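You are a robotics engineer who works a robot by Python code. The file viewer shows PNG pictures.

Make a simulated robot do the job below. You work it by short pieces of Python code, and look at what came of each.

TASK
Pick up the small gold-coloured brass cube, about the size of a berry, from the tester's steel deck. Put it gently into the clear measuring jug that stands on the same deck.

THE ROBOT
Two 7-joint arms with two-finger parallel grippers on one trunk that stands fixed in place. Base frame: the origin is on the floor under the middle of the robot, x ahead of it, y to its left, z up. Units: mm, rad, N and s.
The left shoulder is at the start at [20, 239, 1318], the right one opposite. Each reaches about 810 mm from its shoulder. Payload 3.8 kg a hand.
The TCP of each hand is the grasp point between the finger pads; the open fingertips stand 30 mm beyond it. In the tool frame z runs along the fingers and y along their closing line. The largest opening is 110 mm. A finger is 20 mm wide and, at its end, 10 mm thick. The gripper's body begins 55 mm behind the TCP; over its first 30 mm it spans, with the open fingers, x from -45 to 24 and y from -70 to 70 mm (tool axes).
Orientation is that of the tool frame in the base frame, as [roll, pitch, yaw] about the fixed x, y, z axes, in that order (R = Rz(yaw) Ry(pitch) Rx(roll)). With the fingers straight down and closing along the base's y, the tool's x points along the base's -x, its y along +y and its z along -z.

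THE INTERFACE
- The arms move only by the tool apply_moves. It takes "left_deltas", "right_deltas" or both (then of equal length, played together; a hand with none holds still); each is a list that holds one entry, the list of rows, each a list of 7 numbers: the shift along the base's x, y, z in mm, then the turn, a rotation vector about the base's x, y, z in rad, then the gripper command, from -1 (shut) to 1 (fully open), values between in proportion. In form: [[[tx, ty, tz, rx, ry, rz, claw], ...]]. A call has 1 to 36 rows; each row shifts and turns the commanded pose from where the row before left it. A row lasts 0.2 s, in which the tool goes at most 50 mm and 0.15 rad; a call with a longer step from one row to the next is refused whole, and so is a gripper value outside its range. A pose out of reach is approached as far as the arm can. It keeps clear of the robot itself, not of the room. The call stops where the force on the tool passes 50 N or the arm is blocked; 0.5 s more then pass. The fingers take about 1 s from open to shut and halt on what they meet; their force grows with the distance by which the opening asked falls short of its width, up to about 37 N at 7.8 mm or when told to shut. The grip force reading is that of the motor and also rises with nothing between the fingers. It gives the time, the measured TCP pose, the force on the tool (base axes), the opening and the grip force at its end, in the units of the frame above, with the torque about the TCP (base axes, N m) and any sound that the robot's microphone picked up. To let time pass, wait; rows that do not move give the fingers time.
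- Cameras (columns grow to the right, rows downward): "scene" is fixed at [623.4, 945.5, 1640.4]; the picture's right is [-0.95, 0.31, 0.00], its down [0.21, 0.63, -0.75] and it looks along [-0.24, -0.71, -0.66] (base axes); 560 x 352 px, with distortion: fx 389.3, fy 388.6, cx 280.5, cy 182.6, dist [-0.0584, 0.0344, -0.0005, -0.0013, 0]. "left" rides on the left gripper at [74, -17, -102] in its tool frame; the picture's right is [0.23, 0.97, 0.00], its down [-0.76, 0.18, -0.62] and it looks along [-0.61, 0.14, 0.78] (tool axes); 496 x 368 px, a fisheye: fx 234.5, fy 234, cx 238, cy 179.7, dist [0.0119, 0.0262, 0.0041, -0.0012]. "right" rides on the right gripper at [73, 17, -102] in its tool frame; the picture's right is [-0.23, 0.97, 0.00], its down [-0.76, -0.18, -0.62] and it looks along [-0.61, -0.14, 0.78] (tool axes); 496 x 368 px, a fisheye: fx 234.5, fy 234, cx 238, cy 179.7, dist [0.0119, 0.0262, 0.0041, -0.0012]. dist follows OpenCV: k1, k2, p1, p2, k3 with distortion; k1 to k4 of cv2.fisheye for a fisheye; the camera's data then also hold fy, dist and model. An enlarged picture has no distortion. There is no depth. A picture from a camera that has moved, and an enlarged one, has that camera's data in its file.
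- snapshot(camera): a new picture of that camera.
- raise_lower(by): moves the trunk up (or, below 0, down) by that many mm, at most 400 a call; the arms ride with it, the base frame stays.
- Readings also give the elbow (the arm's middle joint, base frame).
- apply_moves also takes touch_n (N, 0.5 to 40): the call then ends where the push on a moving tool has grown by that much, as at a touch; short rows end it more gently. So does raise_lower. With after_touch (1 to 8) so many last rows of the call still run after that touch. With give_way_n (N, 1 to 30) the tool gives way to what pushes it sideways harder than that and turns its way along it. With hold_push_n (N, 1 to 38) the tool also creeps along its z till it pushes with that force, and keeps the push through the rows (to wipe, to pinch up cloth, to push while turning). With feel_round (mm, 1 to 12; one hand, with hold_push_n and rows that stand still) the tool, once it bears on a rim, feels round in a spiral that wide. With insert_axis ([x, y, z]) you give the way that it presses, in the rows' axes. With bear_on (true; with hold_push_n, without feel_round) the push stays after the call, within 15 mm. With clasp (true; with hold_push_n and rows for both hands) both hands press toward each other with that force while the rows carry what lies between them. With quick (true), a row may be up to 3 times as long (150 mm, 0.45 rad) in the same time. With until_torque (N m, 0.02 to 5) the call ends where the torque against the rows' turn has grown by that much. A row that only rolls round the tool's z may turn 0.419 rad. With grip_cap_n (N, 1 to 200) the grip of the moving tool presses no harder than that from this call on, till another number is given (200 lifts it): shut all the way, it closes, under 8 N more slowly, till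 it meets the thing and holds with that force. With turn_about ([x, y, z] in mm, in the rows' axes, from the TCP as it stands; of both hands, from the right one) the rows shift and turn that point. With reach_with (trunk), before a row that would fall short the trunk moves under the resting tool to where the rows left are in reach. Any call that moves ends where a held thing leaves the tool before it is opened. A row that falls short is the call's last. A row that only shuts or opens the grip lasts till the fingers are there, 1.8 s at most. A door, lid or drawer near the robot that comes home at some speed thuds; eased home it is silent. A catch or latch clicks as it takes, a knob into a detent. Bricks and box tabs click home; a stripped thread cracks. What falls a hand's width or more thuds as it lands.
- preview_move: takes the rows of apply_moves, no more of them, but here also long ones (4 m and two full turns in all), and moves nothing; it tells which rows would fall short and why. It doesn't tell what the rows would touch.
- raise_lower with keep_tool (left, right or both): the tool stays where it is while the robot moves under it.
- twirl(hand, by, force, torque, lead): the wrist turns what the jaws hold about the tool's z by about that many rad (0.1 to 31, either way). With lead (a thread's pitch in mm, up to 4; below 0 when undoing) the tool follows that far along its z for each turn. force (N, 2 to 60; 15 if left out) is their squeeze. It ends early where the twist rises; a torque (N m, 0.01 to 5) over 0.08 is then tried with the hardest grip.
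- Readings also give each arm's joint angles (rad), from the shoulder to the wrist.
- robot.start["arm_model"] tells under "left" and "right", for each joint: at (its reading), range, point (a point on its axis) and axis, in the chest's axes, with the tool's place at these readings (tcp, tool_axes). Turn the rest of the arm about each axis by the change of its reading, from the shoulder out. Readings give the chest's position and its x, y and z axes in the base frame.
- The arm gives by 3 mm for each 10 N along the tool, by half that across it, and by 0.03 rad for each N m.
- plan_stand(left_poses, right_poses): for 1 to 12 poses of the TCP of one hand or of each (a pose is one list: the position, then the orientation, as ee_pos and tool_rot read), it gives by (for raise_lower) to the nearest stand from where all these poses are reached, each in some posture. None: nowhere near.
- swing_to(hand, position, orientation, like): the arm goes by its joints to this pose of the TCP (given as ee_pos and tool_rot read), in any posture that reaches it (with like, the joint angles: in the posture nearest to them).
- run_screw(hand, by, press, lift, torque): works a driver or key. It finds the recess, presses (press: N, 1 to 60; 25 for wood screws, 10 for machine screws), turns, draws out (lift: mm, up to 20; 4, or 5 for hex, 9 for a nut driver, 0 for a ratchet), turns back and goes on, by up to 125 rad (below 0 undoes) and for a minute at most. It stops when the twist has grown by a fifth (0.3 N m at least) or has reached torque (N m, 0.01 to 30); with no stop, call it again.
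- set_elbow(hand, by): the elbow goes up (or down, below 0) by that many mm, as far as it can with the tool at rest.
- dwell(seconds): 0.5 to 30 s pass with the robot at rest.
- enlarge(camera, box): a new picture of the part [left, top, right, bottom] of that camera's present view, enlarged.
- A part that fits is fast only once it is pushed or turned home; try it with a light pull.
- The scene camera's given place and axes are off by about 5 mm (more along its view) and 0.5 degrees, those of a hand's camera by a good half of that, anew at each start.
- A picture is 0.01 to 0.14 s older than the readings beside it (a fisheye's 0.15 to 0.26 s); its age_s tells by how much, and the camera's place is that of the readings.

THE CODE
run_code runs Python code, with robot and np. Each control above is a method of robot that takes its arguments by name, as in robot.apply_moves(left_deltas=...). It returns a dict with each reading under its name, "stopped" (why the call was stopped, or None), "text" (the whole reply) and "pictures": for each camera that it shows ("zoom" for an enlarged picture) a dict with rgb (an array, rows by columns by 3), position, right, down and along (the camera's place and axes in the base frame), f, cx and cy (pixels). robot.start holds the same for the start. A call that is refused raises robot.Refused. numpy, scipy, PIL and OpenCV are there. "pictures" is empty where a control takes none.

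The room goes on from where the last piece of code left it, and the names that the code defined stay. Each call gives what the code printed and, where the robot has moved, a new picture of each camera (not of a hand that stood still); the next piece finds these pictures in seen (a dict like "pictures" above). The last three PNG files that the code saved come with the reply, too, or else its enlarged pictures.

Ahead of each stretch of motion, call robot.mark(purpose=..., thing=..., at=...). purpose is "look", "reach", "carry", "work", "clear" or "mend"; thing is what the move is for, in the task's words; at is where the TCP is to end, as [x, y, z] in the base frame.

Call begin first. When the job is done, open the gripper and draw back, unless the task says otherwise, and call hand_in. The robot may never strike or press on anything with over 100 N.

Request:
begin()

```text
The code runs in /workdir/runs/start0.
clock: 0.0
left_ee_pos: [289.5, 419.8, 1222.2]
left_tool_rot: [3.14, 0.001, -3.141]
left_contact_force: [0.4, -0.1, 0.6]
left_wrist_torque: [-0.01, 0.02, -0.04]
left_grip_width: 110.1
left_gripper_force: 0.0
left_joint angles: [0.606, 1.651, -0.319, 2.189, -1.347, 1.765, -2.539]
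left_elbow: [34.1, 560.7, 1347.6]
right_ee_pos: [416.5, 67.4, 1267.5]
right_tool_rot: [3.141, 0.002, 3.14]
right_contact_force: [0.4, -0.5, -0.4]
right_wrist_torque: [0.04, 0.0, 0.01]
right_grip_width: 110.3
right_gripper_force: 0.0
right_joint angles: [1.749, 0.003, -1.354, 1.36, -1.44, 1.817, -1.749]
right_elbow: [334.5, -212.8, 1382.7]
trunk travel left (down, up): [-415.0, 155.0]
chest position: [0.6, 0.0, 1317.9]
chest axes: [[1.0, 0.0, 0.0], [0.0, 1.0, 0.0], [0.0, 0.0, 1.0]]
at 0 s; pictures: scene, right, left
```

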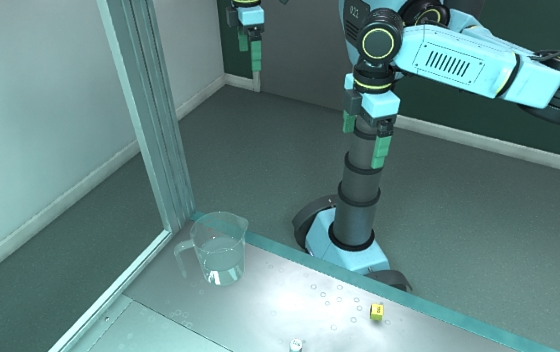

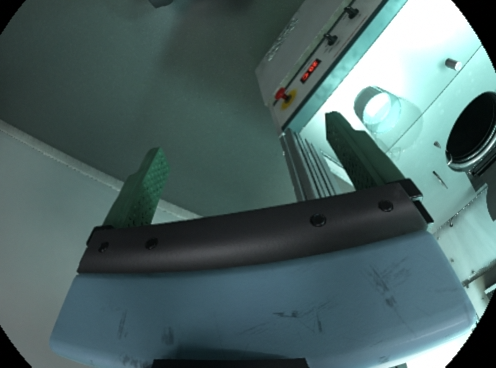

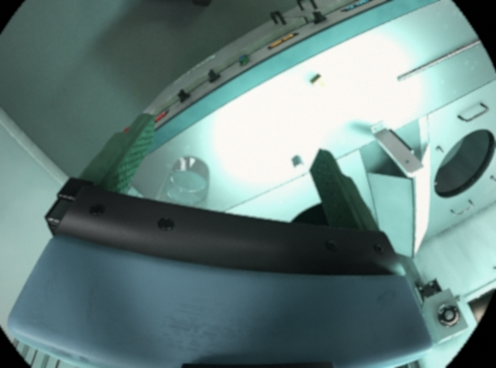

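```python
import cv2, pickle
from PIL import Image
print(robot.start.keys())
for k,p in robot.start['pictures'].items():
    print(k,{a:(b if a!='rgb' else b.shape) for a,b in p.items()})
print(robot.start['arm_model'])
for k in ['scene','left','right']:
    p=robot.start['pictures'][k]
    Image.fromarray(p['rgb']).resize((p['rgb'].shape[1]*2,p['rgb'].shape[0]*2),Image.LANCZOS).save(f'{k}0.png')
```

```text
dict_keys(['stopped', 'text', 'clock', 'left_ee_pos', 'left_tool_rot', 'left_contact_force', 'left_wrist_torque', 'left_grip_width', 'left_gripper_force', 'left_joint angles', 'left_elbow', 'right_ee_pos', 'right_tool_rot', 'right_contact_force', 'right_wrist_torque', 'right_grip_width', 'right_gripper_force', 'right_joint angles', 'right_elbow', 'trunk travel left (down, up)', 'chest position', 'chest axes', 'pictures', 'arm_model'])
scene {'position': array([ 623.4,  945.5, 1640.4]), 'right': array([-0.9492,  0.3147,  0.    ]), 'down': array([ 0.2082,  0.628 , -0.7498]), 'along': array([-0.236 , -0.7117, -0.6617]), 'f': 389.3, 'cx': 280.5, 'cy': 182.6, 'fy': 388.6, 'dist': array([-0.0584,  0.0344, -0.0005, -0.0013,  0.    ]), 'model': 'radial', 'age_s': 0.111, 'rgb': (352, 560, 3)}
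right {'position': array([ 342.8,   84.2, 1371.7]), 'right': array([2.282e-01, 9.736e-01, 4.000e-04]), 'down': array([ 0.7611, -0.1787,  0.6236]), 'along': array([ 0.6072, -0.1421, -0.7817]), 'f': 234.5, 'cx': 238.0, 'cy': 179.7, 'fy': 234.0, 'dist': array([ 0.0119,  0.0262,  0.0041, -0.0012]), 'model': 'fisheye', 'age_s': 0.185, 'rgb': (368, 496, 3)}
left {'position': array([ 216.8,  401.8, 1324.1]), 'right': array([-2.273e-01,  9.739e-01,  4.000e-04]), 'down': array([0.761 , 0.1774, 0.6241]), 'along': array([ 0.6077,  0.142 , -0.7814]), 'f': 234.5, 'cx': 238.0, 'cy': 179.7, 'fy': 234.0, 'dist': array([ 0.0119,  0.0262,  0.0041, -0.0012]), 'model': 'fisheye', 'age_s': 0.211, 'rgb': (368, 496, 3)}
{'left': {'at': [0.60476, 1.65161, -0.31905, 2.18829, -1.34705, 1.76383, -2.53893], 'range': [[-1.15192, 2.96706], [-0.40143, 2.56563], [-2.56563, 2.56563], [0.03491, 2.51327], [-2.86234, 2.86234], [-2.00713, 2.00713], [-3.00197, 3.00197]], 'point': [[20.0, 169.8, 0.0], [20.0, 238.8, 0.0], [15.6, 335.2, 6.4], [33.6, 560.9, 29.8], [125.9, 532.4, 54.5], [289.4, 419.8, 93.4], [289.5, 419.8, 38.4]], 'axis': [[0.0, -1.0, 0.0], [0.8226, 0.0, 0.5686], [0.0459, -0.9967, -0.0664], [0.2801, 0.0767, -0.9569], [-0.8084, 0.5565, -0.1921], [0.567, 0.8237, 0.0002], [-0.0003, 0.0, 1.0]], 'slides': [False, False, False, False, False, False, False], 'tcp': [289.5, 419.8, -96.6], 'tool_axes': [[-1.0, 0.0001, -0.0003], [0.0001, 1.0, 0.0], [0.0003, 0.0, -1.0]]}, 'right': {'at': [1.74812, 0.00384, -1.3542, 1.36048, -1.4392, 1.81724, -1.74812], 'range': [[-1.15192, 2.96706], [-0.40143, 2.56563], [-2.56563, 2.56563], [0.03491, 2.51327], [-2.86234, 2.86234], [-2.00713, 2.00713], [-3.00197, 3.00197]], 'point': [[20.0, -169.8, 0.0], [20.0, -238.8, 0.0], [115.2, -239.2, 17.1], [336.3, -211.2, 63.1], [381.4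, -126.4, 90.2], [416.2, 66.7, 139.7], [416.3, 66.7, 84.7]], 'axis': [[0.0, -1.0, 0.0], [0.1764, 0.0, -0.9843], [0.9843, -0.0038, 0.1764], [-0.1731, -0.215, 0.9612], [0.172, 0.9543, 0.2444], [-0.9841, 0.1776, -0.001], [0.001, 0.0002, -1.0]], 'slides': [False, False, False, False, False, False, False], 'tcp': [416.4, 66.7, -50.3], 'tool_axes': [[-1.0, 0.0012, -0.001], [0.0012, 1.0, 0.0002], [0.001, 0.0002, -1.0]]}}
at 0 s; pictures: scene0.png, left0.png, right0.png
```

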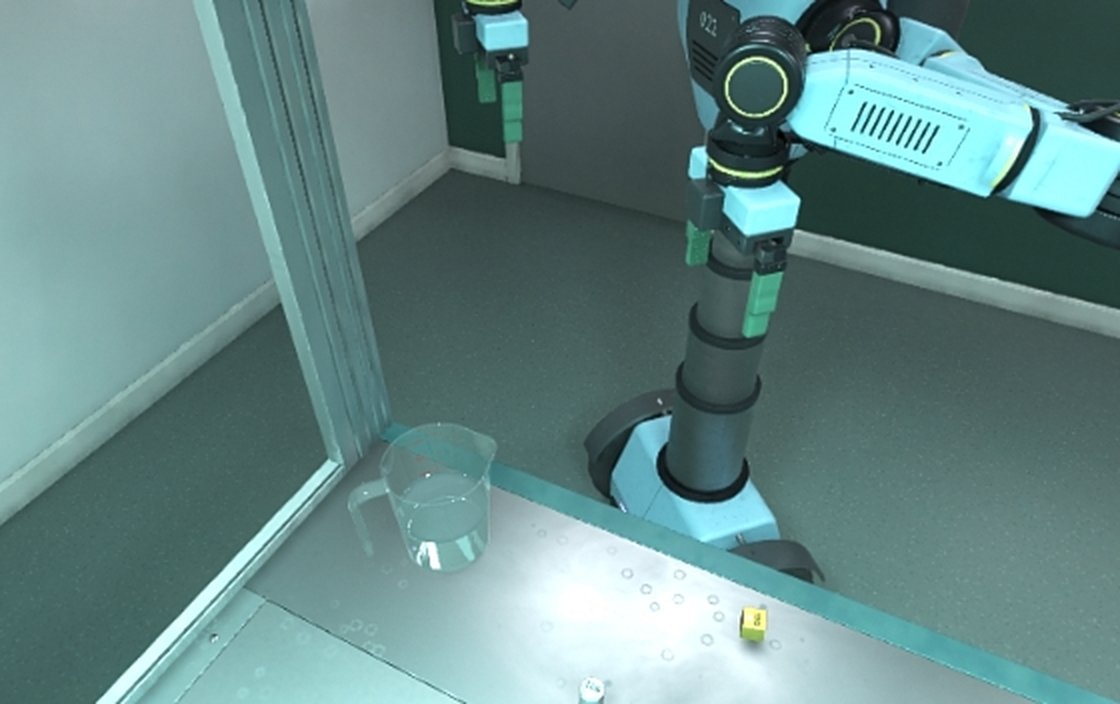

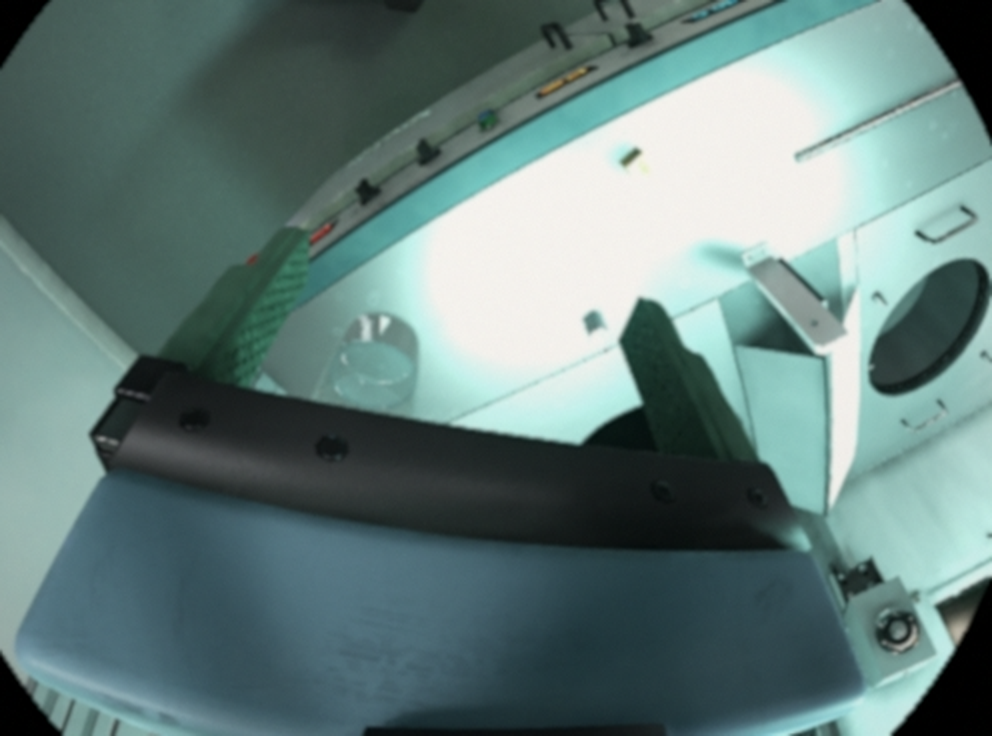

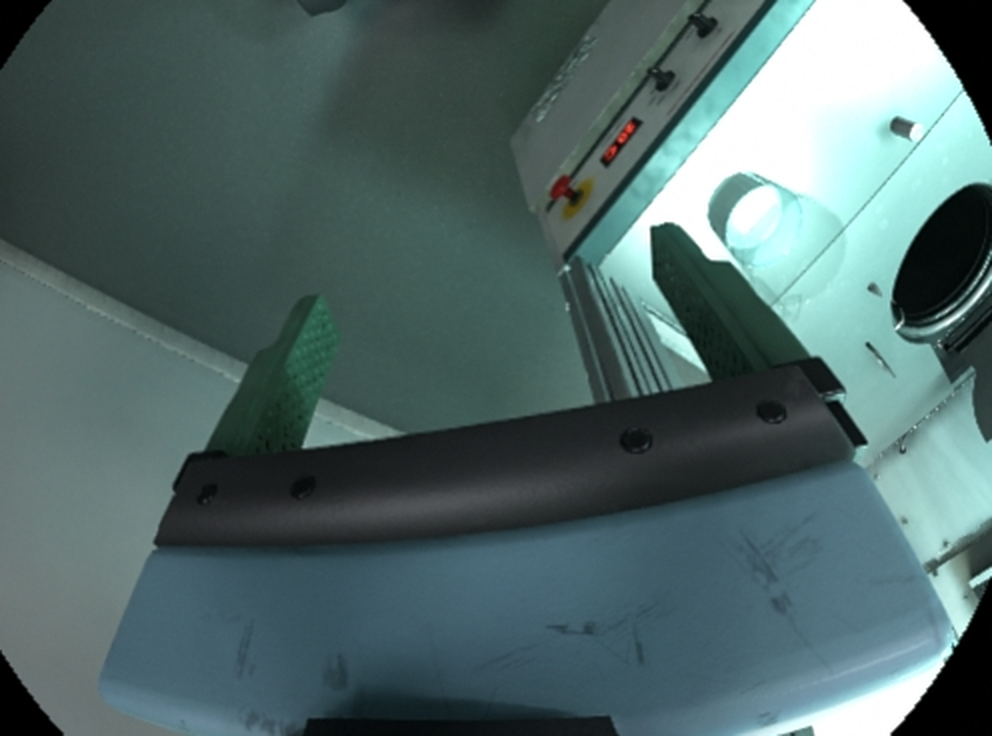

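```python
def zoom(cam,box,name):
    r=robot.enlarge(camera=cam,box=box)
    p=r['pictures']['zoom']
    Image.fromarray(p['rgb']).save(name+'.png')
    print(name,{a:(b if a!='rgb' else b.shape) for a,b in p.items()})
    return p
zj=zoom('scene',[160,195,270,300],'zj')
zc=zoom('scene',[346,282,406,342],'zc')
zl=zoom('left',[285,50,345,110],'zl')
```

```text
zj {'position': array([ 623.4,  945.5, 1640.4]), 'right': array([-0.9492,  0.3147,  0.    ]), 'down': array([ 0.2082,  0.628 , -0.7498]), 'along': array([-0.236 , -0.7117, -0.6617]), 'f': 1281.3, 'cx': 497.2, 'cy': -40.8, 'age_s': 0.111, 'rgb': (350, 560, 3)}
zc {'position': array([ 623.4,  945.5, 1640.4]), 'right': array([-0.9492,  0.3147,  0.    ]), 'down': array([ 0.2082,  0.628 , -0.7498]), 'along': array([-0.236 , -0.7117, -0.6617]), 'f': 2197.3, 'cx': -266.1, 'cy': -565.6, 'age_s': 0.111, 'rgb': (350, 560, 3)}
zl {'position': array([ 216.8,  401.8, 1324.1]), 'right': array([-2.273e-01,  9.739e-01,  4.000e-04]), 'down': array([0.761 , 0.1774, 0.6241]), 'along': array([ 0.6077,  0.142 , -0.7814]), 'f': 1411.5, 'cx': -284.2, 'cy': 934.1, 'age_s': 0.211, 'rgb': (496, 496, 3)}
at 0 s; pictures: zj.png, zc.png, zl.png
```

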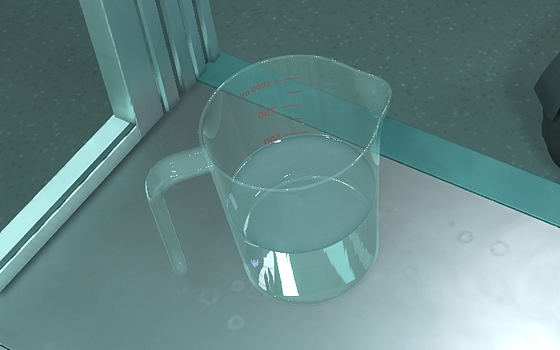

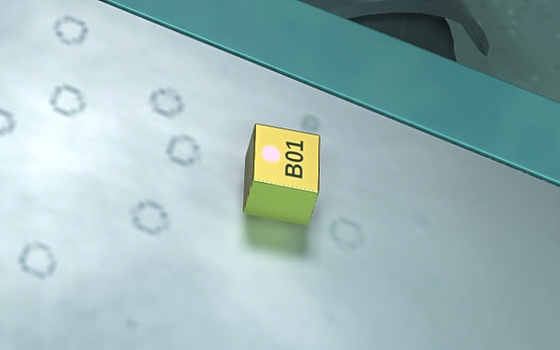

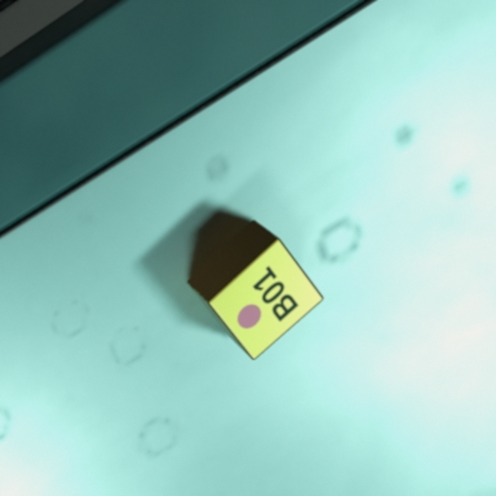

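```python
def ray(p,u,v):
    if p.get('model')=='fisheye':
        K=np.array([[p['f'],0,p['cx']],[0,p['fy'],p['cy']],[0,0,1.]])
        x,y=cv2.fisheye.undistortPoints(np.array([[[u,v]]],float),K,np.array(p['dist'],float))[0,0]
    elif p.get('model')=='radial':
        K=np.array([[p['f'],0,p['cx']],[0,p['fy'],p['cy']],[0,0,1.]])
        x,y=cv2.undistortPoints(np.array([[[u,v]]],float),K,np.array(p['dist'],float))[0,0]
    else:
        x=(u-p['cx'])/p['f'];y=(v-p['cy'])/p['f']
    d=x*np.array(p['right'])+y*np.array(p['down'])+np.array(p['along'])
    return np.array(p['position'],float),d/np.linalg.norm(d)
def proj(p,P):
    P=np.atleast_2d(P)-np.array(p['position'])
    c=np.stack([P@p['right'],P@p['down'],P@p['along']],1)
    if p.get('model')=='fisheye':
        K=np.array([[p['f'],0,p['cx']],[0,p['fy'],p['cy']],[0,0,1.]])
        return cv2.fisheye.projectPoints(c[None],np.zeros(3),np.zeros(3),K,np.array(p['dist'],float))[0][0]
    if p.get('model')=='radial':
        K=np.array([[p['f'],0,p['cx']],[0,p['fy'],p['cy']],[0,0,1.]])
        return cv2.projectPoints(c,np.zeros(3),np.zeros(3),K,np.array(p['dist'],float))[0][:,0]
    return np.stack([c[:,0]/c[:,2]*p['f']+p['cx'],c[:,1]/c[:,2]*p['f']+p['cy']],1)
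def tri(*rays):
    A=np.zeros((3,3));b=np.zeros(3)
    for o,d in rays:
        M=np.eye(3)-np.outer(d,d);A+=M;b+=M@o
    P=np.linalg.solve(A,b)
    return P,[round(float(np.linalg.norm(np.cross(P-o,d))),1) for o,d in rays]
def onz(p,u,v,z):
    o,d=ray(p,u,v);return o+d*(z-o[2])/d[2]
np.set_printoptions(precision=2,suppress=True)
S=[(253,181),(255,124),(320,135),(318,192)]
L=[(254,359),(209,301),(278,238),(323,297)]
C=[]
for s,l in zip(S,L):
    P,e=tri(ray(zc,*s),ray(zl,*l));C.append(P);print(P,e)
C=np.array(C);print(C.mean(0),[np.linalg.norm(C[i]-C[i-1]) for i in range(4)])
for s,l in [((347,233),(339,240)),((311,124),(217,167)),((183,150),(128,345)),((167,102),(70,318)),((149,217),(158,436))]:
    print(tri(ray(zc,*s),ray(zl,*l)))
zlj=zoom('left',[140,140,230,230],'zlj')
zrj=zoom('right',[335,70,440,175],'zrj')
zs2=zoom('scene',[266,310,326,352],'zs2')
```

```text
[304.02 592.5  881.62] [3.7, 3.7]
[291.84 571.67 882.13] [3.5, 3.5]
[271.11 583.7  882.35] [4.0, 4.0]
[283.14 604.29 881.53] [3.7, 3.7]
[287.53 588.04 881.91] [np.float64(23.98281976931021), np.float64(24.139022425679517), np.float64(23.96455842372708), np.float64(23.852748991590815)]
(array([270.67, 612.05, 857.61]), [4.0, 4.0])
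(array([260.73, 566.89, 858.35]), [4.0, 4.0])
(array([313.85, 561.34, 858.86]), [3.6, 3.6])
(array([310.3 , 540.33, 859.2 ]), [3.6, 3.6])
(array([338.78, 582.64, 858.31]), [3.3, 3.3])
zlj {'position': array([ 216.8,  401.8, 1324.1]), 'right': array([-0.23,  0.97,  0.  ]), 'down': array([0.76, 0.18, 0.62]), 'along': array([ 0.61,  0.14, -0.78]), 'f': 1193.3, 'cx': 536.3, 'cy': 218.0, 'age_s': 0.211, 'rgb': (496, 496, 3)}
zrj {'position': array([ 342.8,   84.2, 1371.7]), 'right': array([0.23, 0.97, 0.  ]), 'down': array([ 0.76, -0.18,  0.62]), 'along': array([ 0.61, -0.14, -0.78]), 'f': 630.9, 'cx': -276.5, 'cy': 464.7, 'age_s': 0.185, 'rgb': (496, 496, 3)}
zs2 {'position': array([ 623.4,  945.5, 1640.4]), 'right': array([-0.95,  0.31,  0.  ]), 'down': array([ 0.21,  0.63, -0.75]), 'along': array([-0.24, -0.71, -0.66]), 'f': 3152.5, 'cx': 151.9, 'cy': -1040.4, 'age_s': 0.111, 'rgb': (350, 560, 3)}
at 0 s; pictures: zlj.png, zrj.png, zs2.png
```

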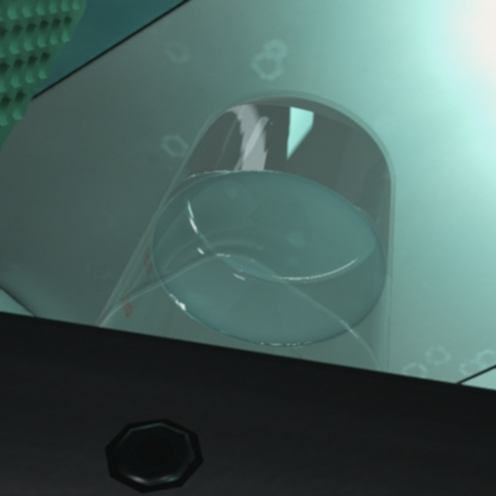

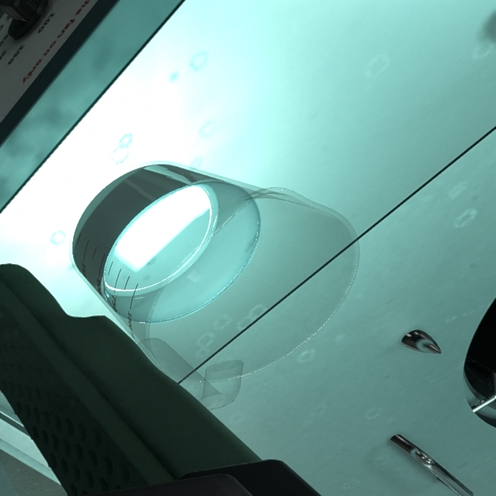

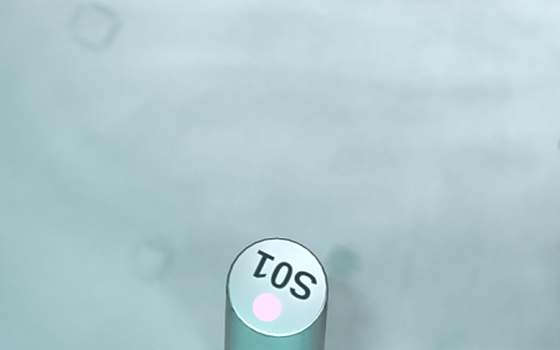

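```python
def up(p,name,s=2):
    Image.fromarray(p['rgb']).resize((p['rgb'].shape[1]*s,p['rgb'].shape[0]*s),Image.BICUBIC).save(name+'.png')
def zoom(cam,box,name,s=2):
    p=robot.enlarge(camera=cam,box=box)['pictures']['zoom']
    up(p,name,s); print(name,p['f'],p['cx'],p['cy'],p['rgb'].shape)
    return p
zj1=zoom('scene',[175,205,265,260],'zj1')
zj2=zoom('scene',[175,238,265,293],'zj2')
zrj=zoom('right',[345,78,432,165],'zrj')
```

```text
zj1 2405.6 655.4 -135.5 (350, 560, 3)
zj2 2403.3 655.8 -341.0 (350, 560, 3)
zrj 769.7 -376.9 502.9 (496, 496, 3)
at 0 s; pictures: zj1.png, zj2.png, zrj.png
```

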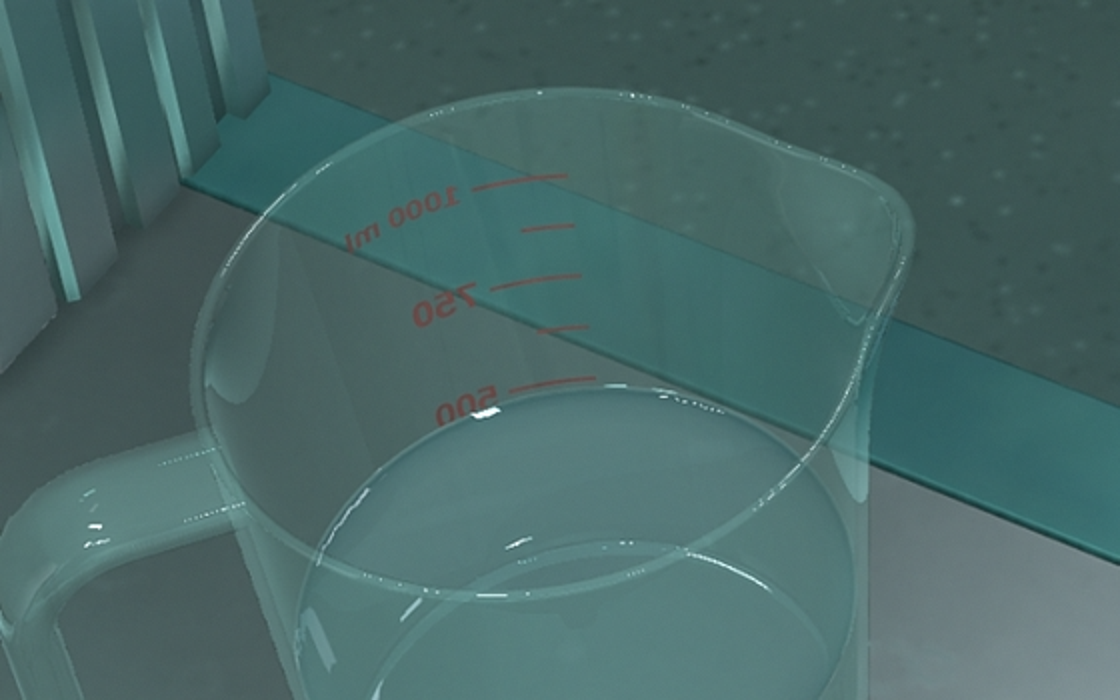

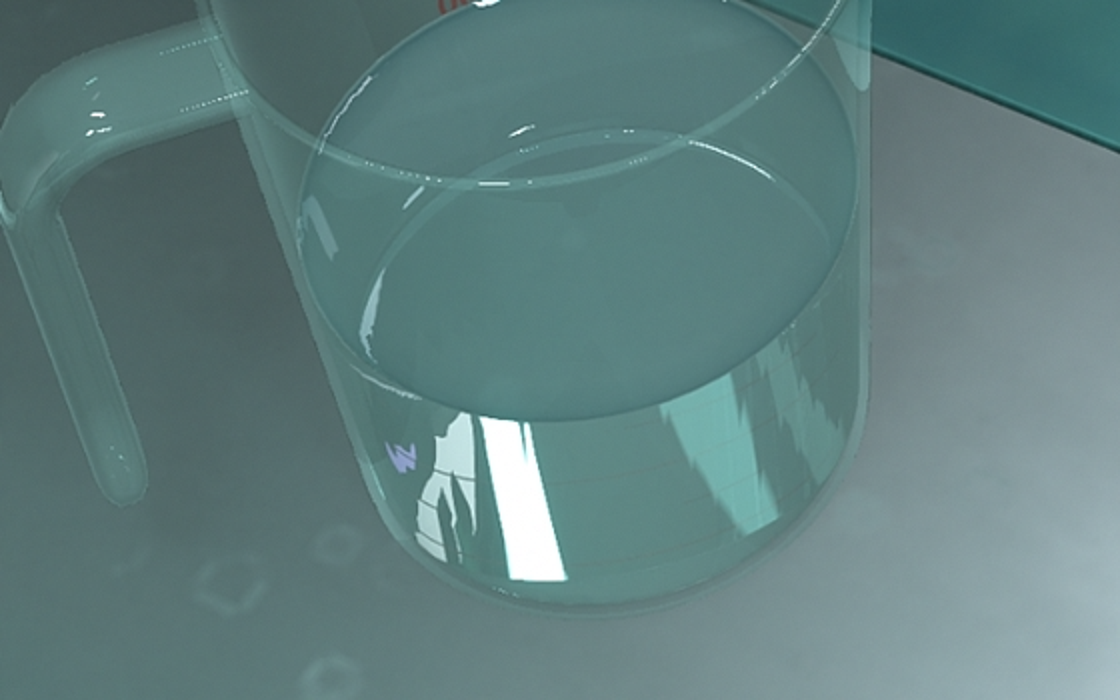

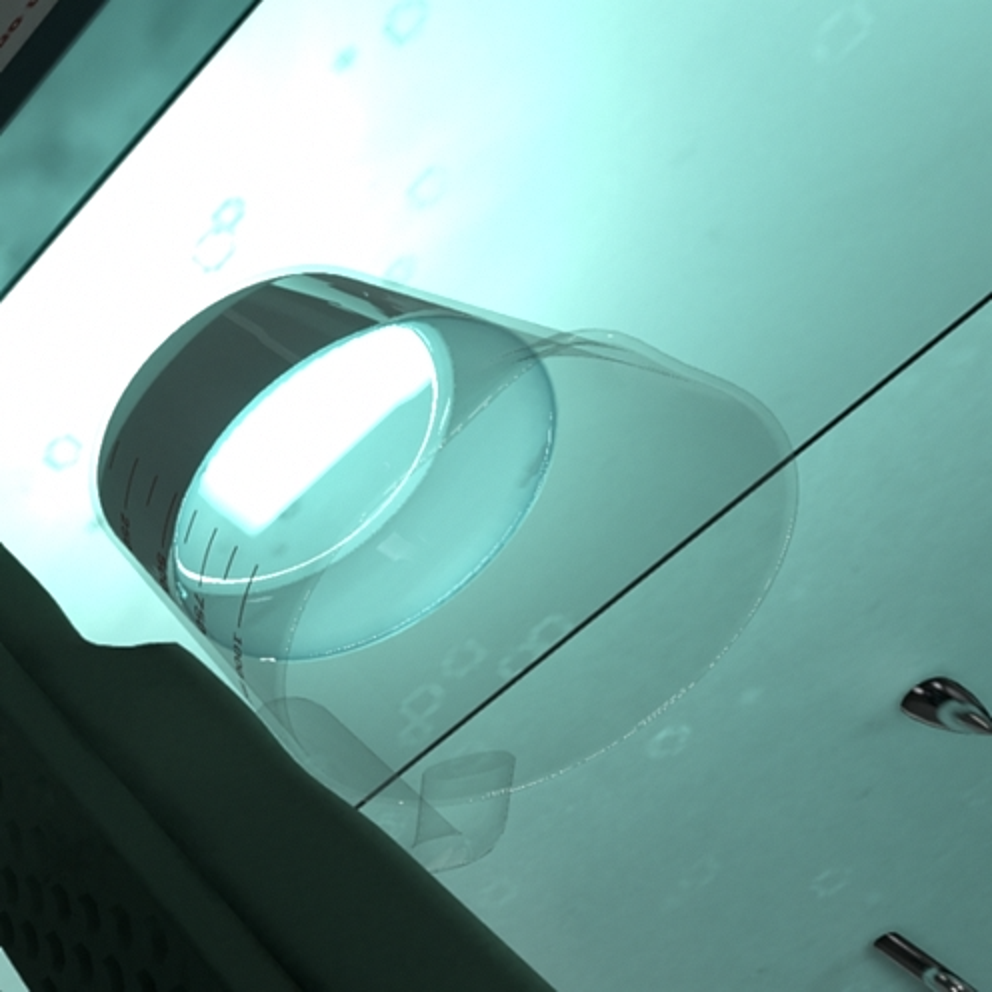

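```python
from scipy.optimize import least_squares
def fitcircle(obs,x0):
    def res(x):
        r=[]
        for p,pts,s in obs:
            for u,v in pts:
                P=onz(p,(u+.5)/s-.5,(v+.5)/s-.5,x[2]); r.append(np.hypot(P[0]-x[0],P[1]-x[1])-x[3])
        return r
    o=least_squares(res,x0);return o.x,np.array(o.fun)
rimS=[(197,370),(220,275),(265,213),(325,165),(437,113),(545,92),(635,95),(225,470),(290,543),(370,579),(490,597),(635,573),(765,500),(825,435)]
rimR=[(793,470),(782,560),(735,640),(655,715),(560,773),(480,797),(400,803),(770,415),(290,640),(330,565)]
print(fitcircle([(zj1,rimS,2),(zrj,rimR,2)],[600,350,1010,60]))
watS=[(486,412),(615,386),(700,405),(345,515),(800,470)]
watS2=[(299,230),(350,355),(440,407),(540,421),(660,405),(770,345),(835,265),(856,180)]
watR=[(553,410),(540,485),(480,565),(390,632),(270,660),(460,317),(525,350),(330,343),(250,405),(190,490)]
watL=[(153,245),(180,303),(280,345),(360,325),(386,270),(350,205),(260,170),(190,180)]
print(fitcircle([(zj1,watS,2),(zj2,watS2,2),(zrj,watR,2)],[600,350,920,50]))
print(fitcircle([(zj1,watS,2),(zj2,watS2,2),(zlj,watL,1)],[600,350,920,50]))
print(fitcircle([(zrj,watR,2),(zlj,watL,1)],[600,350,920,50]))
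print(fitcircle([(zj1,watS,2),(zj2,watS2,2),(zrj,watR,2),(zlj,watL,1)],[600,350,920,50]))
botS=[(610,130),(730,150),(500,152),(415,215),(370,320),(500,592),(600,606),(720,582),(820,500),(410,535)]
botR=[(437,400),(410,480),(330,555),(230,583),(410,330),(310,273),(200,320),(120,410),(100,490)]
print(fitcircle([(zj2,botS,2),(zrj,botR,2)],[600,350,860,50]))
# deck marks
print(tri(ray(zrj,215/2,248/2),ray(zlj,268,66)),tri(ray(zrj,62/2,452/2),ray(zlj,174,146)))
print(tri(ray(zrj,463/2,658/2),ray(zj2,232/2,583/2)))
print('spout',tri(ray(zrj,590/2,333/2),ray(zj1,905/2,205/2),ray(zlj,225,254)))
sc=robot.start['pictures']['scene'];lc=robot.start['pictures']['left'];rc=robot.start['pictures']['right']
print('cyl',tri(ray(zs2,277,287),ray(rc,458,66)))
for uv in [(191,219),(530,352),(560,348),(196,211),(172,236),(123,294),(55,352)]: print(uv,onz(sc,*uv,858))
```

```text
(array([ 577.24,  366.17, 1001.07,   58.15]), array([-1.54, -0.9 , -0.6 , -0.67, -0.3 ,  0.62,  1.3 , -1.48, -0.25,
       -0.16,  0.44,  1.02,  1.19,  1.49, -2.1 , -0.8 ,  0.31,  0.52,
        1.67,  1.2 ,  1.58, -2.05,  0.57, -1.03]))
(array([577.18, 365.73, 924.5 ,  51.3 ]), array([-0.13,  1.92,  0.99, -1.82,  0.53, -1.42, -0.1 ,  0.1 ,  0.  ,
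        1.27,  1.98,  2.24,  2.05, -1.73, -0.18, -0.54,  0.99,  2.21,
       -2.45, -2.97, -1.09, -1.42, -0.47]))
(array([576.35, 366.96, 926.17,  51.44]), array([-0.39,  1.21,  0.04, -1.47, -0.64, -0.76,  0.53,  0.52,  0.15,
        1.05,  1.35,  1.31,  0.93,  0.28,  0.35,  0.05,  0.39, -1.91,
       -2.92, -1.57,  1.51]))
(array([579.78, 365.53, 923.36,  51.19]), array([-0.05,  0.65, -0.8 , -0.31,  0.27, -0.02, -0.7 ,  0.72, -0.43,
       -0.6 , -0.34, -0.52, -0.02,  1.48, -0.02, -0.92, -0.32,  1.92]))
(array([577.45, 365.77, 924.86,  51.25]), array([-0.37,  1.81,  1.  , -2.15,  0.71, -1.67, -0.17,  0.17,  0.2 ,
        1.58,  2.36,  2.62,  2.39, -1.84, -0.5 , -1.01,  0.49,  1.87,
       -2.08, -2.83, -0.55, -0.9 , -0.09, -0.44, -0.03,  0.68,  1.69,
       -0.5 , -1.99, -1.5 ,  1.05]))
(array([577.35, 365.5 , 872.83,  52.3 ]), array([ 4.11,  3.18,  4.19,  0.64, -6.28,  1.5 ,  3.62,  5.64,  3.86,
       -2.06, -2.76,  1.49,  1.99, -2.04, -8.65, -3.71, -2.59, -1.11,
       -1.  ]))
(array([520.48, 347.85, 858.31]), [0.3, 0.3]) (array([575.19, 308.17, 858.09]), [0.4, 0.4])
(array([651.18, 419.54, 908.74]), [0.6, 0.6])
spout (array([ 507.07,  358.24, 1003.19]), [1.3, 1.7, 1.3])
cyl (array([483.45, 613.36, 894.97]), [2.0, 2.0])
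(191, 219) [625.93 170.52 858.  ]
(530, 352) [ 21.07 770.23 858.  ]
(560, 348) [-45.27 783.96 858.  ]
(196, 211) [607.83 144.02 858.  ]
(172, 236) [683.16 216.49 858.  ]
(123, 294) [812.65 359.85 858.  ]
(55, 352) [951.41 459.93 858.  ]
at 0 s; pictures: none, as the robot has not moved
```

```python
zg=zoom('scene',[315,55,425,175],'zg')
zg2=zoom('scene',[205,0,290,80],'zg2')
zg3=zoom('scene',[330,70,410,140],'zg3')
```

```text
zg 1117.9 19.9 371.7 (350, 560, 3)
zg2 1663.4 422.0 790.7 (350, 560, 3)
zg3 1912.7 -163.9 560.1 (350, 560, 3)
at 0 s; pictures: zg.png, zg2.png, zg3.png
```

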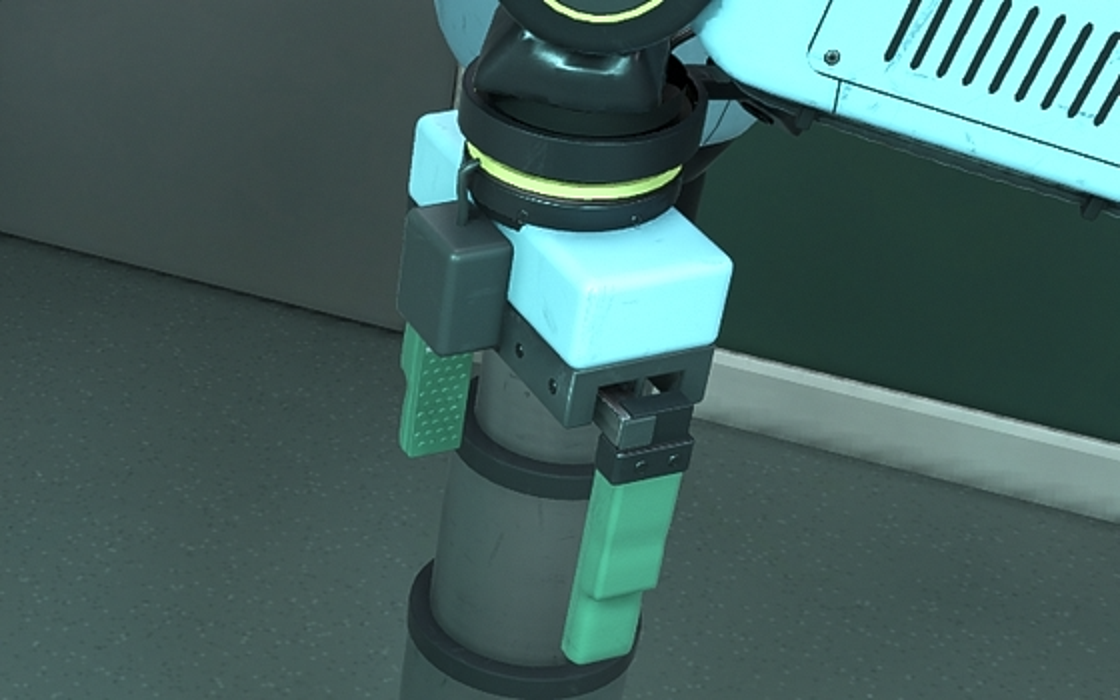

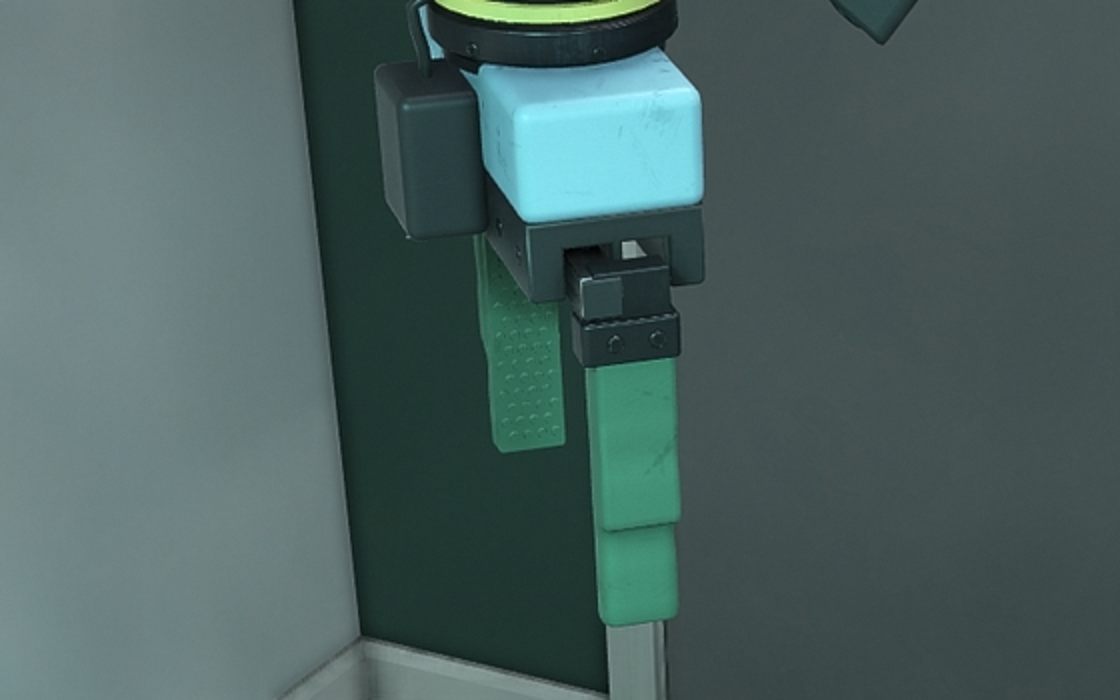

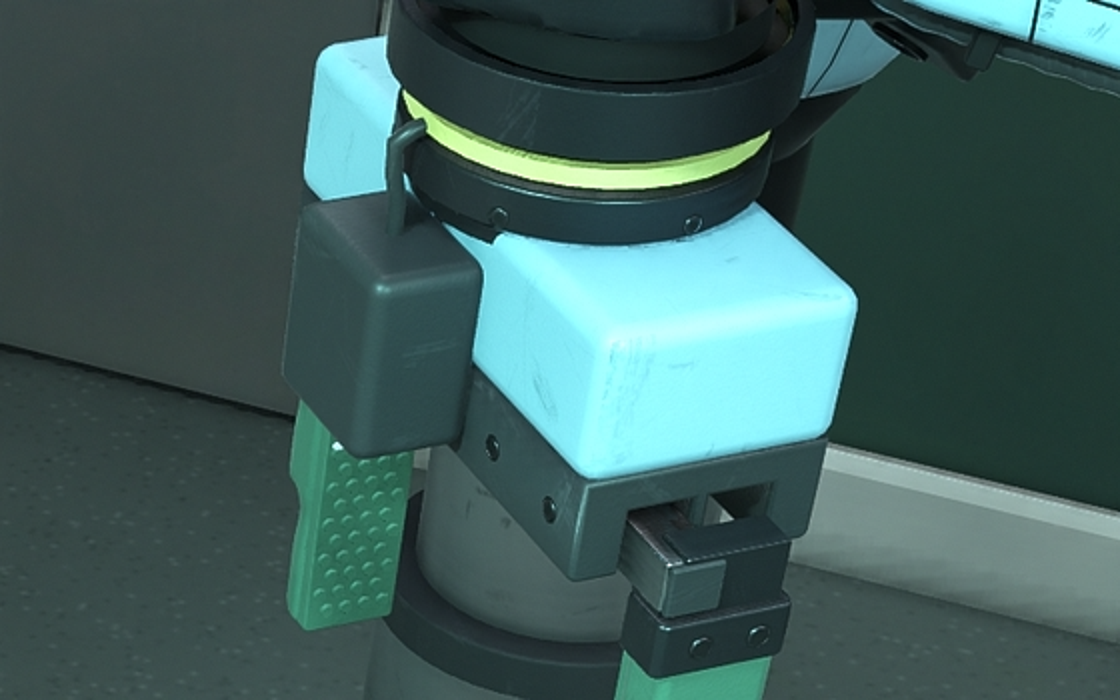

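```python
h=lambda u,v:((u+.5)/2-.5,(v+.5)/2-.5)
print('body corners',onz(zg3,*h(575,580),1277.2),onz(zg3,*h(808,532),1277.2))
print('fingertip outer',onz(zg,*h(580,664),1192.2),onz(zg,*h(634,653),1192.2), 'expect (299.5,484.8),(279.5,484.8)')
print('far fingertip inner',onz(zg,*h(410,457),1192.2),onz(zg,*h(461,448),1192.2), 'expect (299.5,364.8),(279.5,364.8)')
for uv in [(440,0),(398,78),(372,128),(360,150),(420,120),(465,165),(310,215)]: print(uv,onz(lc,*uv,858))
def claw(w): return float(np.clip(w/55-1,-1,1))
def rows_from(P,yaw,W):
    P=np.array(P);d=np.diff(P,axis=0);dy=np.diff(yaw)
    return [[*map(float,d[i]),0.,0.,float(dy[i]),claw(W[i+1])] for i in range(len(d))]
def ease(n):
    t=np.linspace(0,1,n+1);return t*t*(3-2*t)
def bez(cp,s):
    cp=np.array(cp,float);from math import comb
    n=len(cp)-1;t=np.linspace(0,1,400)[:,None]
    Q=sum(comb(n,i)*t**i*(1-t)**(n-i)*cp[i] for i in range(n+1))
    L=np.r_[0,np.cumsum(np.linalg.norm(np.diff(Q,axis=0),axis=1))]
    return np.stack([np.interp(s*L[-1],L,Q[:,k]) for k in range(3)],1)
p0=np.array(robot.start['left_ee_pos']);p1=np.array([287.5,588,965.])
s=ease(13)
rows1=rows_from(bez([p0,[288,560,1160],[287.5,588,1080],p1],s),s*np.radians(-30),110-60*s)
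print(np.array(rows1))
r=robot.preview_move(left_deltas=[rows1+[[0,0,-64,0,0,0,-.1],[0,0,175,0,0,0,-1],[290,-222,0,0,0,0,-1],[0,0,-125,0,0,0,-1]]]);print(r['text'])
zo=zoom('left',[330,60,496,260],'zo')
```

```text
body corners [ 303.6   470.86 1277.2 ] [ 257.92  470.19 1277.2 ]
fingertip outer [ 289.8   480.87 1192.2 ] [ 270.84  481.36 1192.2 ] expect (299.5,484.8),(279.5,484.8)
far fingertip inner [ 290.77  358.78 1192.2 ] [ 271.07  359.34 1192.2 ] expect (299.5,364.8),(279.5,364.8)
(440, 0) [ 11.48 789.78 858.  ]
(398, 78) [215.4  767.63 858.  ]
(372, 128) [350.7  764.31 858.  ]
(360, 150) [416.08 764.03 858.  ]
(420, 120) [282.9 895.4 858. ]
(465, 165) [ 345.22 1212.64  858.  ]
(310, 215) [663.13 729.47 858.  ]
[[ -0.05   5.09  -2.29   0.     0.    -0.01   0.98]
 [ -0.15  14.03  -6.65   0.     0.    -0.02   0.93]
 [ -0.23  20.95 -11.     0.     0.    -0.04   0.85]
 [ -0.28  25.55 -15.71   0.     0.    -0.05   0.75]
 [ -0.31  27.39 -20.98   0.     0.    -0.05   0.64]
 [ -0.31  25.94 -26.65   0.     0.    -0.06   0.52]
 [ -0.26  21.15 -31.66   0.     0.    -0.06   0.39]
 [ -0.19  14.41 -34.28   0.     0.    -0.06   0.27]
 [ -0.12   8.15 -33.52   0.     0.    -0.05   0.16]
 [ -0.06   3.81 -29.75   0.     0.    -0.05   0.06]
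 [ -0.02   1.39 -23.62   0.     0.    -0.04  -0.02]
 [ -0.01   0.32 -15.52   0.     0.    -0.02  -0.07]
 [ -0.     0.02  -5.58   0.     0.    -0.01  -0.09]]
left hand would fall short: row 5, 6, 7, 8, 9, 10, 11, 12, 13, 14, 15, 16, 17 (row 5: joint 7 at its end (1 is at the shoulder); short by 10.0 mm and 0.017 rad; another posture of the arm reaches the last pose; with reach_with the robot looks for a place from which the rows are in reach)
zo 182.6 104.3 391.3 (496, 496, 3)
at 0 s; pictures: scene, zo.png
```

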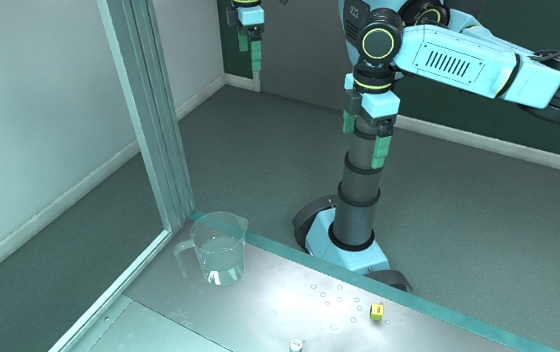

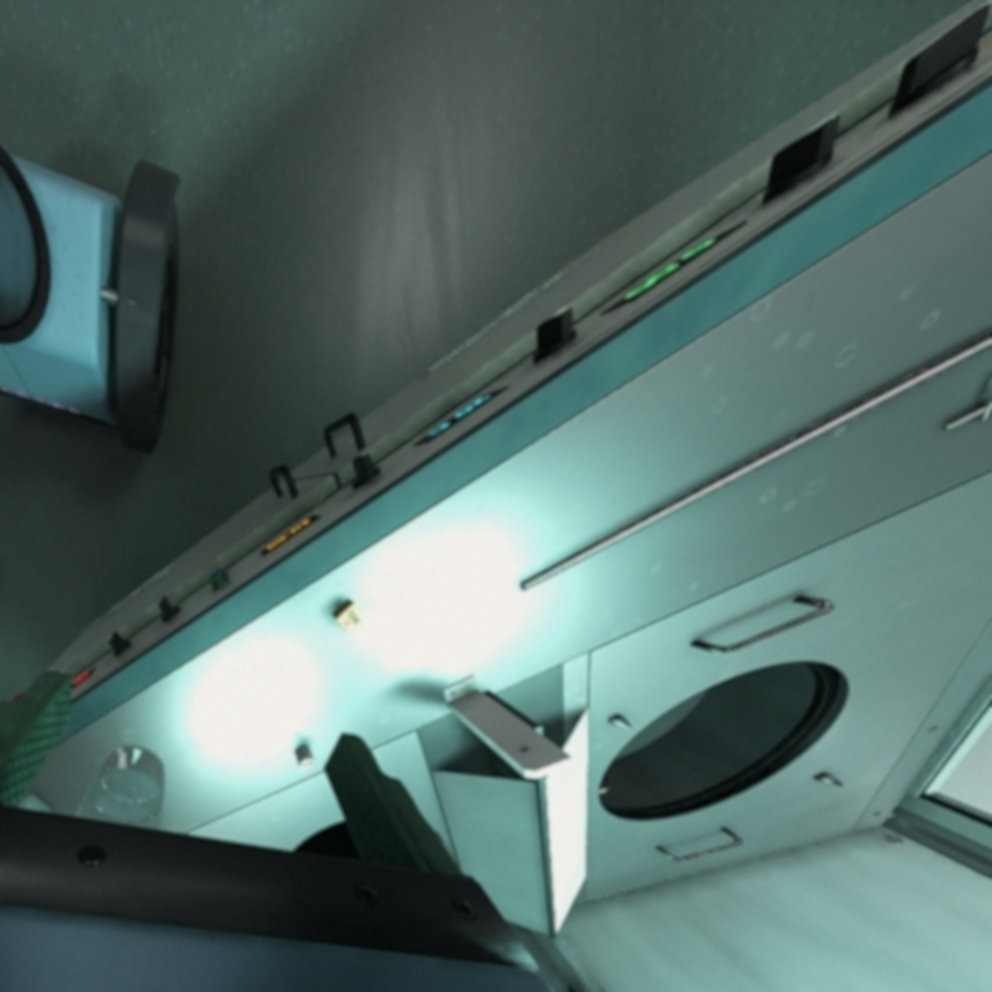

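```python
rows1=rows_from(bez([p0,[288,560,1160],[287.5,588,1080],p1],s),s*np.radians(60),110-60*s)
for back in [0,-0.3,-0.6]:
    r=robot.preview_move(left_deltas=[rows1+[[0,0,-64,0,0,0,-.1],[0,0,175,0,0,0,-1],[290,-222,0,0,0,back,-1],[0,0,-125,0,0,0,-1],[0,0,150,0,0,0,-1],[-200,0,80,0,0,0,-1]]]);print(r)
zo=zoom('left',[345,100,455,230],'zo')
```

```text
{'stopped': None, 'text': 'every row is in reach', 'every row is in reach': '', 'pictures': {}}
{'stopped': None, 'text': 'every row is in reach', 'every row is in reach': '', 'pictures': {}}
{'stopped': None, 'text': 'every row is in reach', 'every row is in reach': '', 'pictures': {}}
zo 596.7 -292.2 303.9 (496, 496, 3)
at 0 s; pictures: scene, zo.png
```

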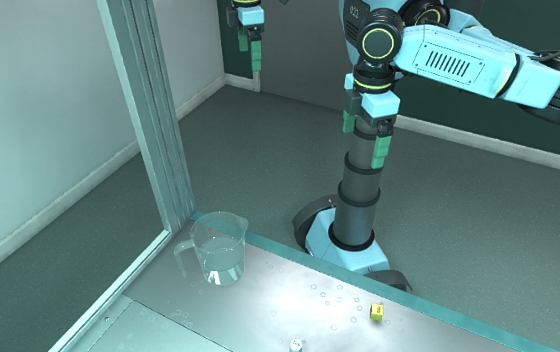

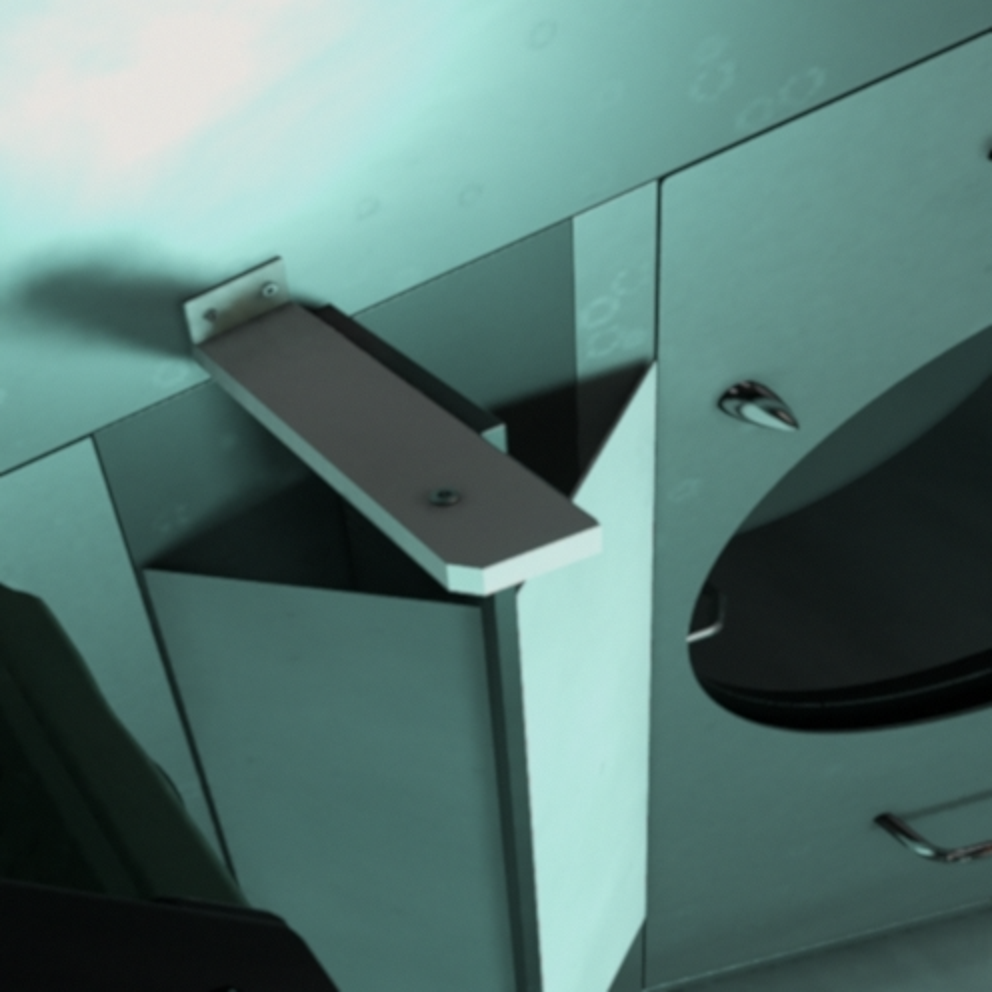

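```python
robot.mark(purpose='reach',thing='brass cube',at=[287.5,588,902])
r=robot.apply_moves(left_deltas=[rows1]);print(r['text'])
lp=r['pictures']['left']
uv=proj(lp,[287.5,588,875])[0];print(uv)
za=zoom('left',[int(uv[0]-60),int(uv[1]-45),int(uv[0]+60),int(uv[1]+75)],'za')
zb=zoom('scene',[335,255,425,330],'zb')
```

```text
clock: 3.1
left_ee_pos: [287.7, 588.6, 964.2]
left_tool_rot: [-3.14, -0.003, -2.093]
left_contact_force: [-0.2, 0.6, 0.2]
left_wrist_torque: [0.0, 0.0, 0.02]
left_grip_width: 51.2
left_gripper_force: 0.0
left_joint angles: [0.398, 1.623, -0.981, 1.625, -1.546, 0.99, -2.082]
left_elbow: [38.5, 563.0, 1318.9]
right_ee_pos: [416.6, 67.4, 1267.5]
right_tool_rot: [3.141, 0.002, 3.14]
right_contact_force: [-0.5, 0.8, -0.4]
right_wrist_torque: [0.02, 0.01, 0.02]
right_grip_width: 110.3
right_gripper_force: 0.1
right_joint angles: [1.749, 0.003, -1.354, 1.361, -1.44, 1.817, -1.749]
right_elbow: [334.5, -212.8, 1382.7]
left joints allow a turn about the tool's z of: [0.873, -5.061]
trunk travel left (down, up): [-415.0, 155.0]
chest position: [0.6, 0.0, 1317.9]
chest axes: [[1.0, 0.0, 0.0], [0.0, 1.0, 0.0], [0.0, 0.0, 1.0]]
Traceback (most recent call last):
  File "code9", line 4, in <module>
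    lp=r['pictures']['left']
       ~~~~~~~~~~~~~^^^^^^^^
KeyError: 'left'
at 3 s; pictures: scene, left
```

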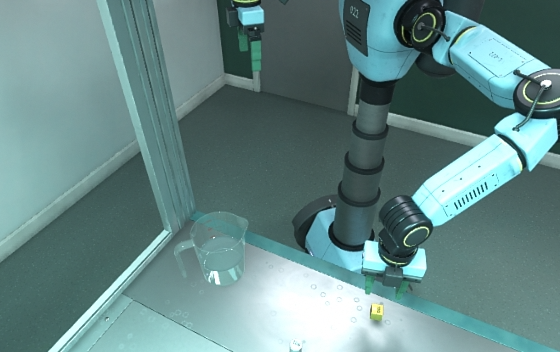

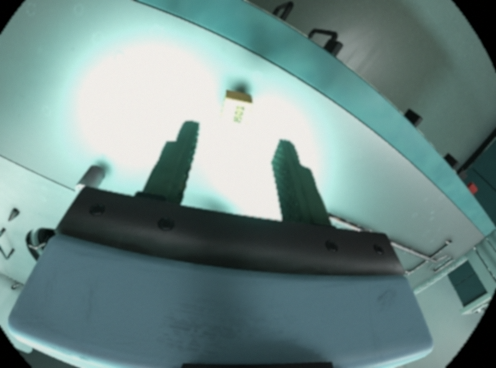

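```python
rA=r
lp=seen['left']
uv=proj(lp,[287.5,588,875])[0];print(uv)
za=zoom('left',[170,55,305,190],'za')
zb=zoom('scene',[345,265,425,328],'zb')
print(za['position'],za['right'],za['down'],za['along'])
```

```text
[237.38 109.98]
za 760.9 249.8 460.3 (496, 496, 3)
zb 2093.5 -289.4 -446.1 (350, 560, 3)
[ 264.9  515.9 1067.3] [-0.96  0.29 -0.  ] [0.23 0.75 0.62] [ 0.18  0.6  -0.78]
at 3 s; pictures: za.png, zb.png
```

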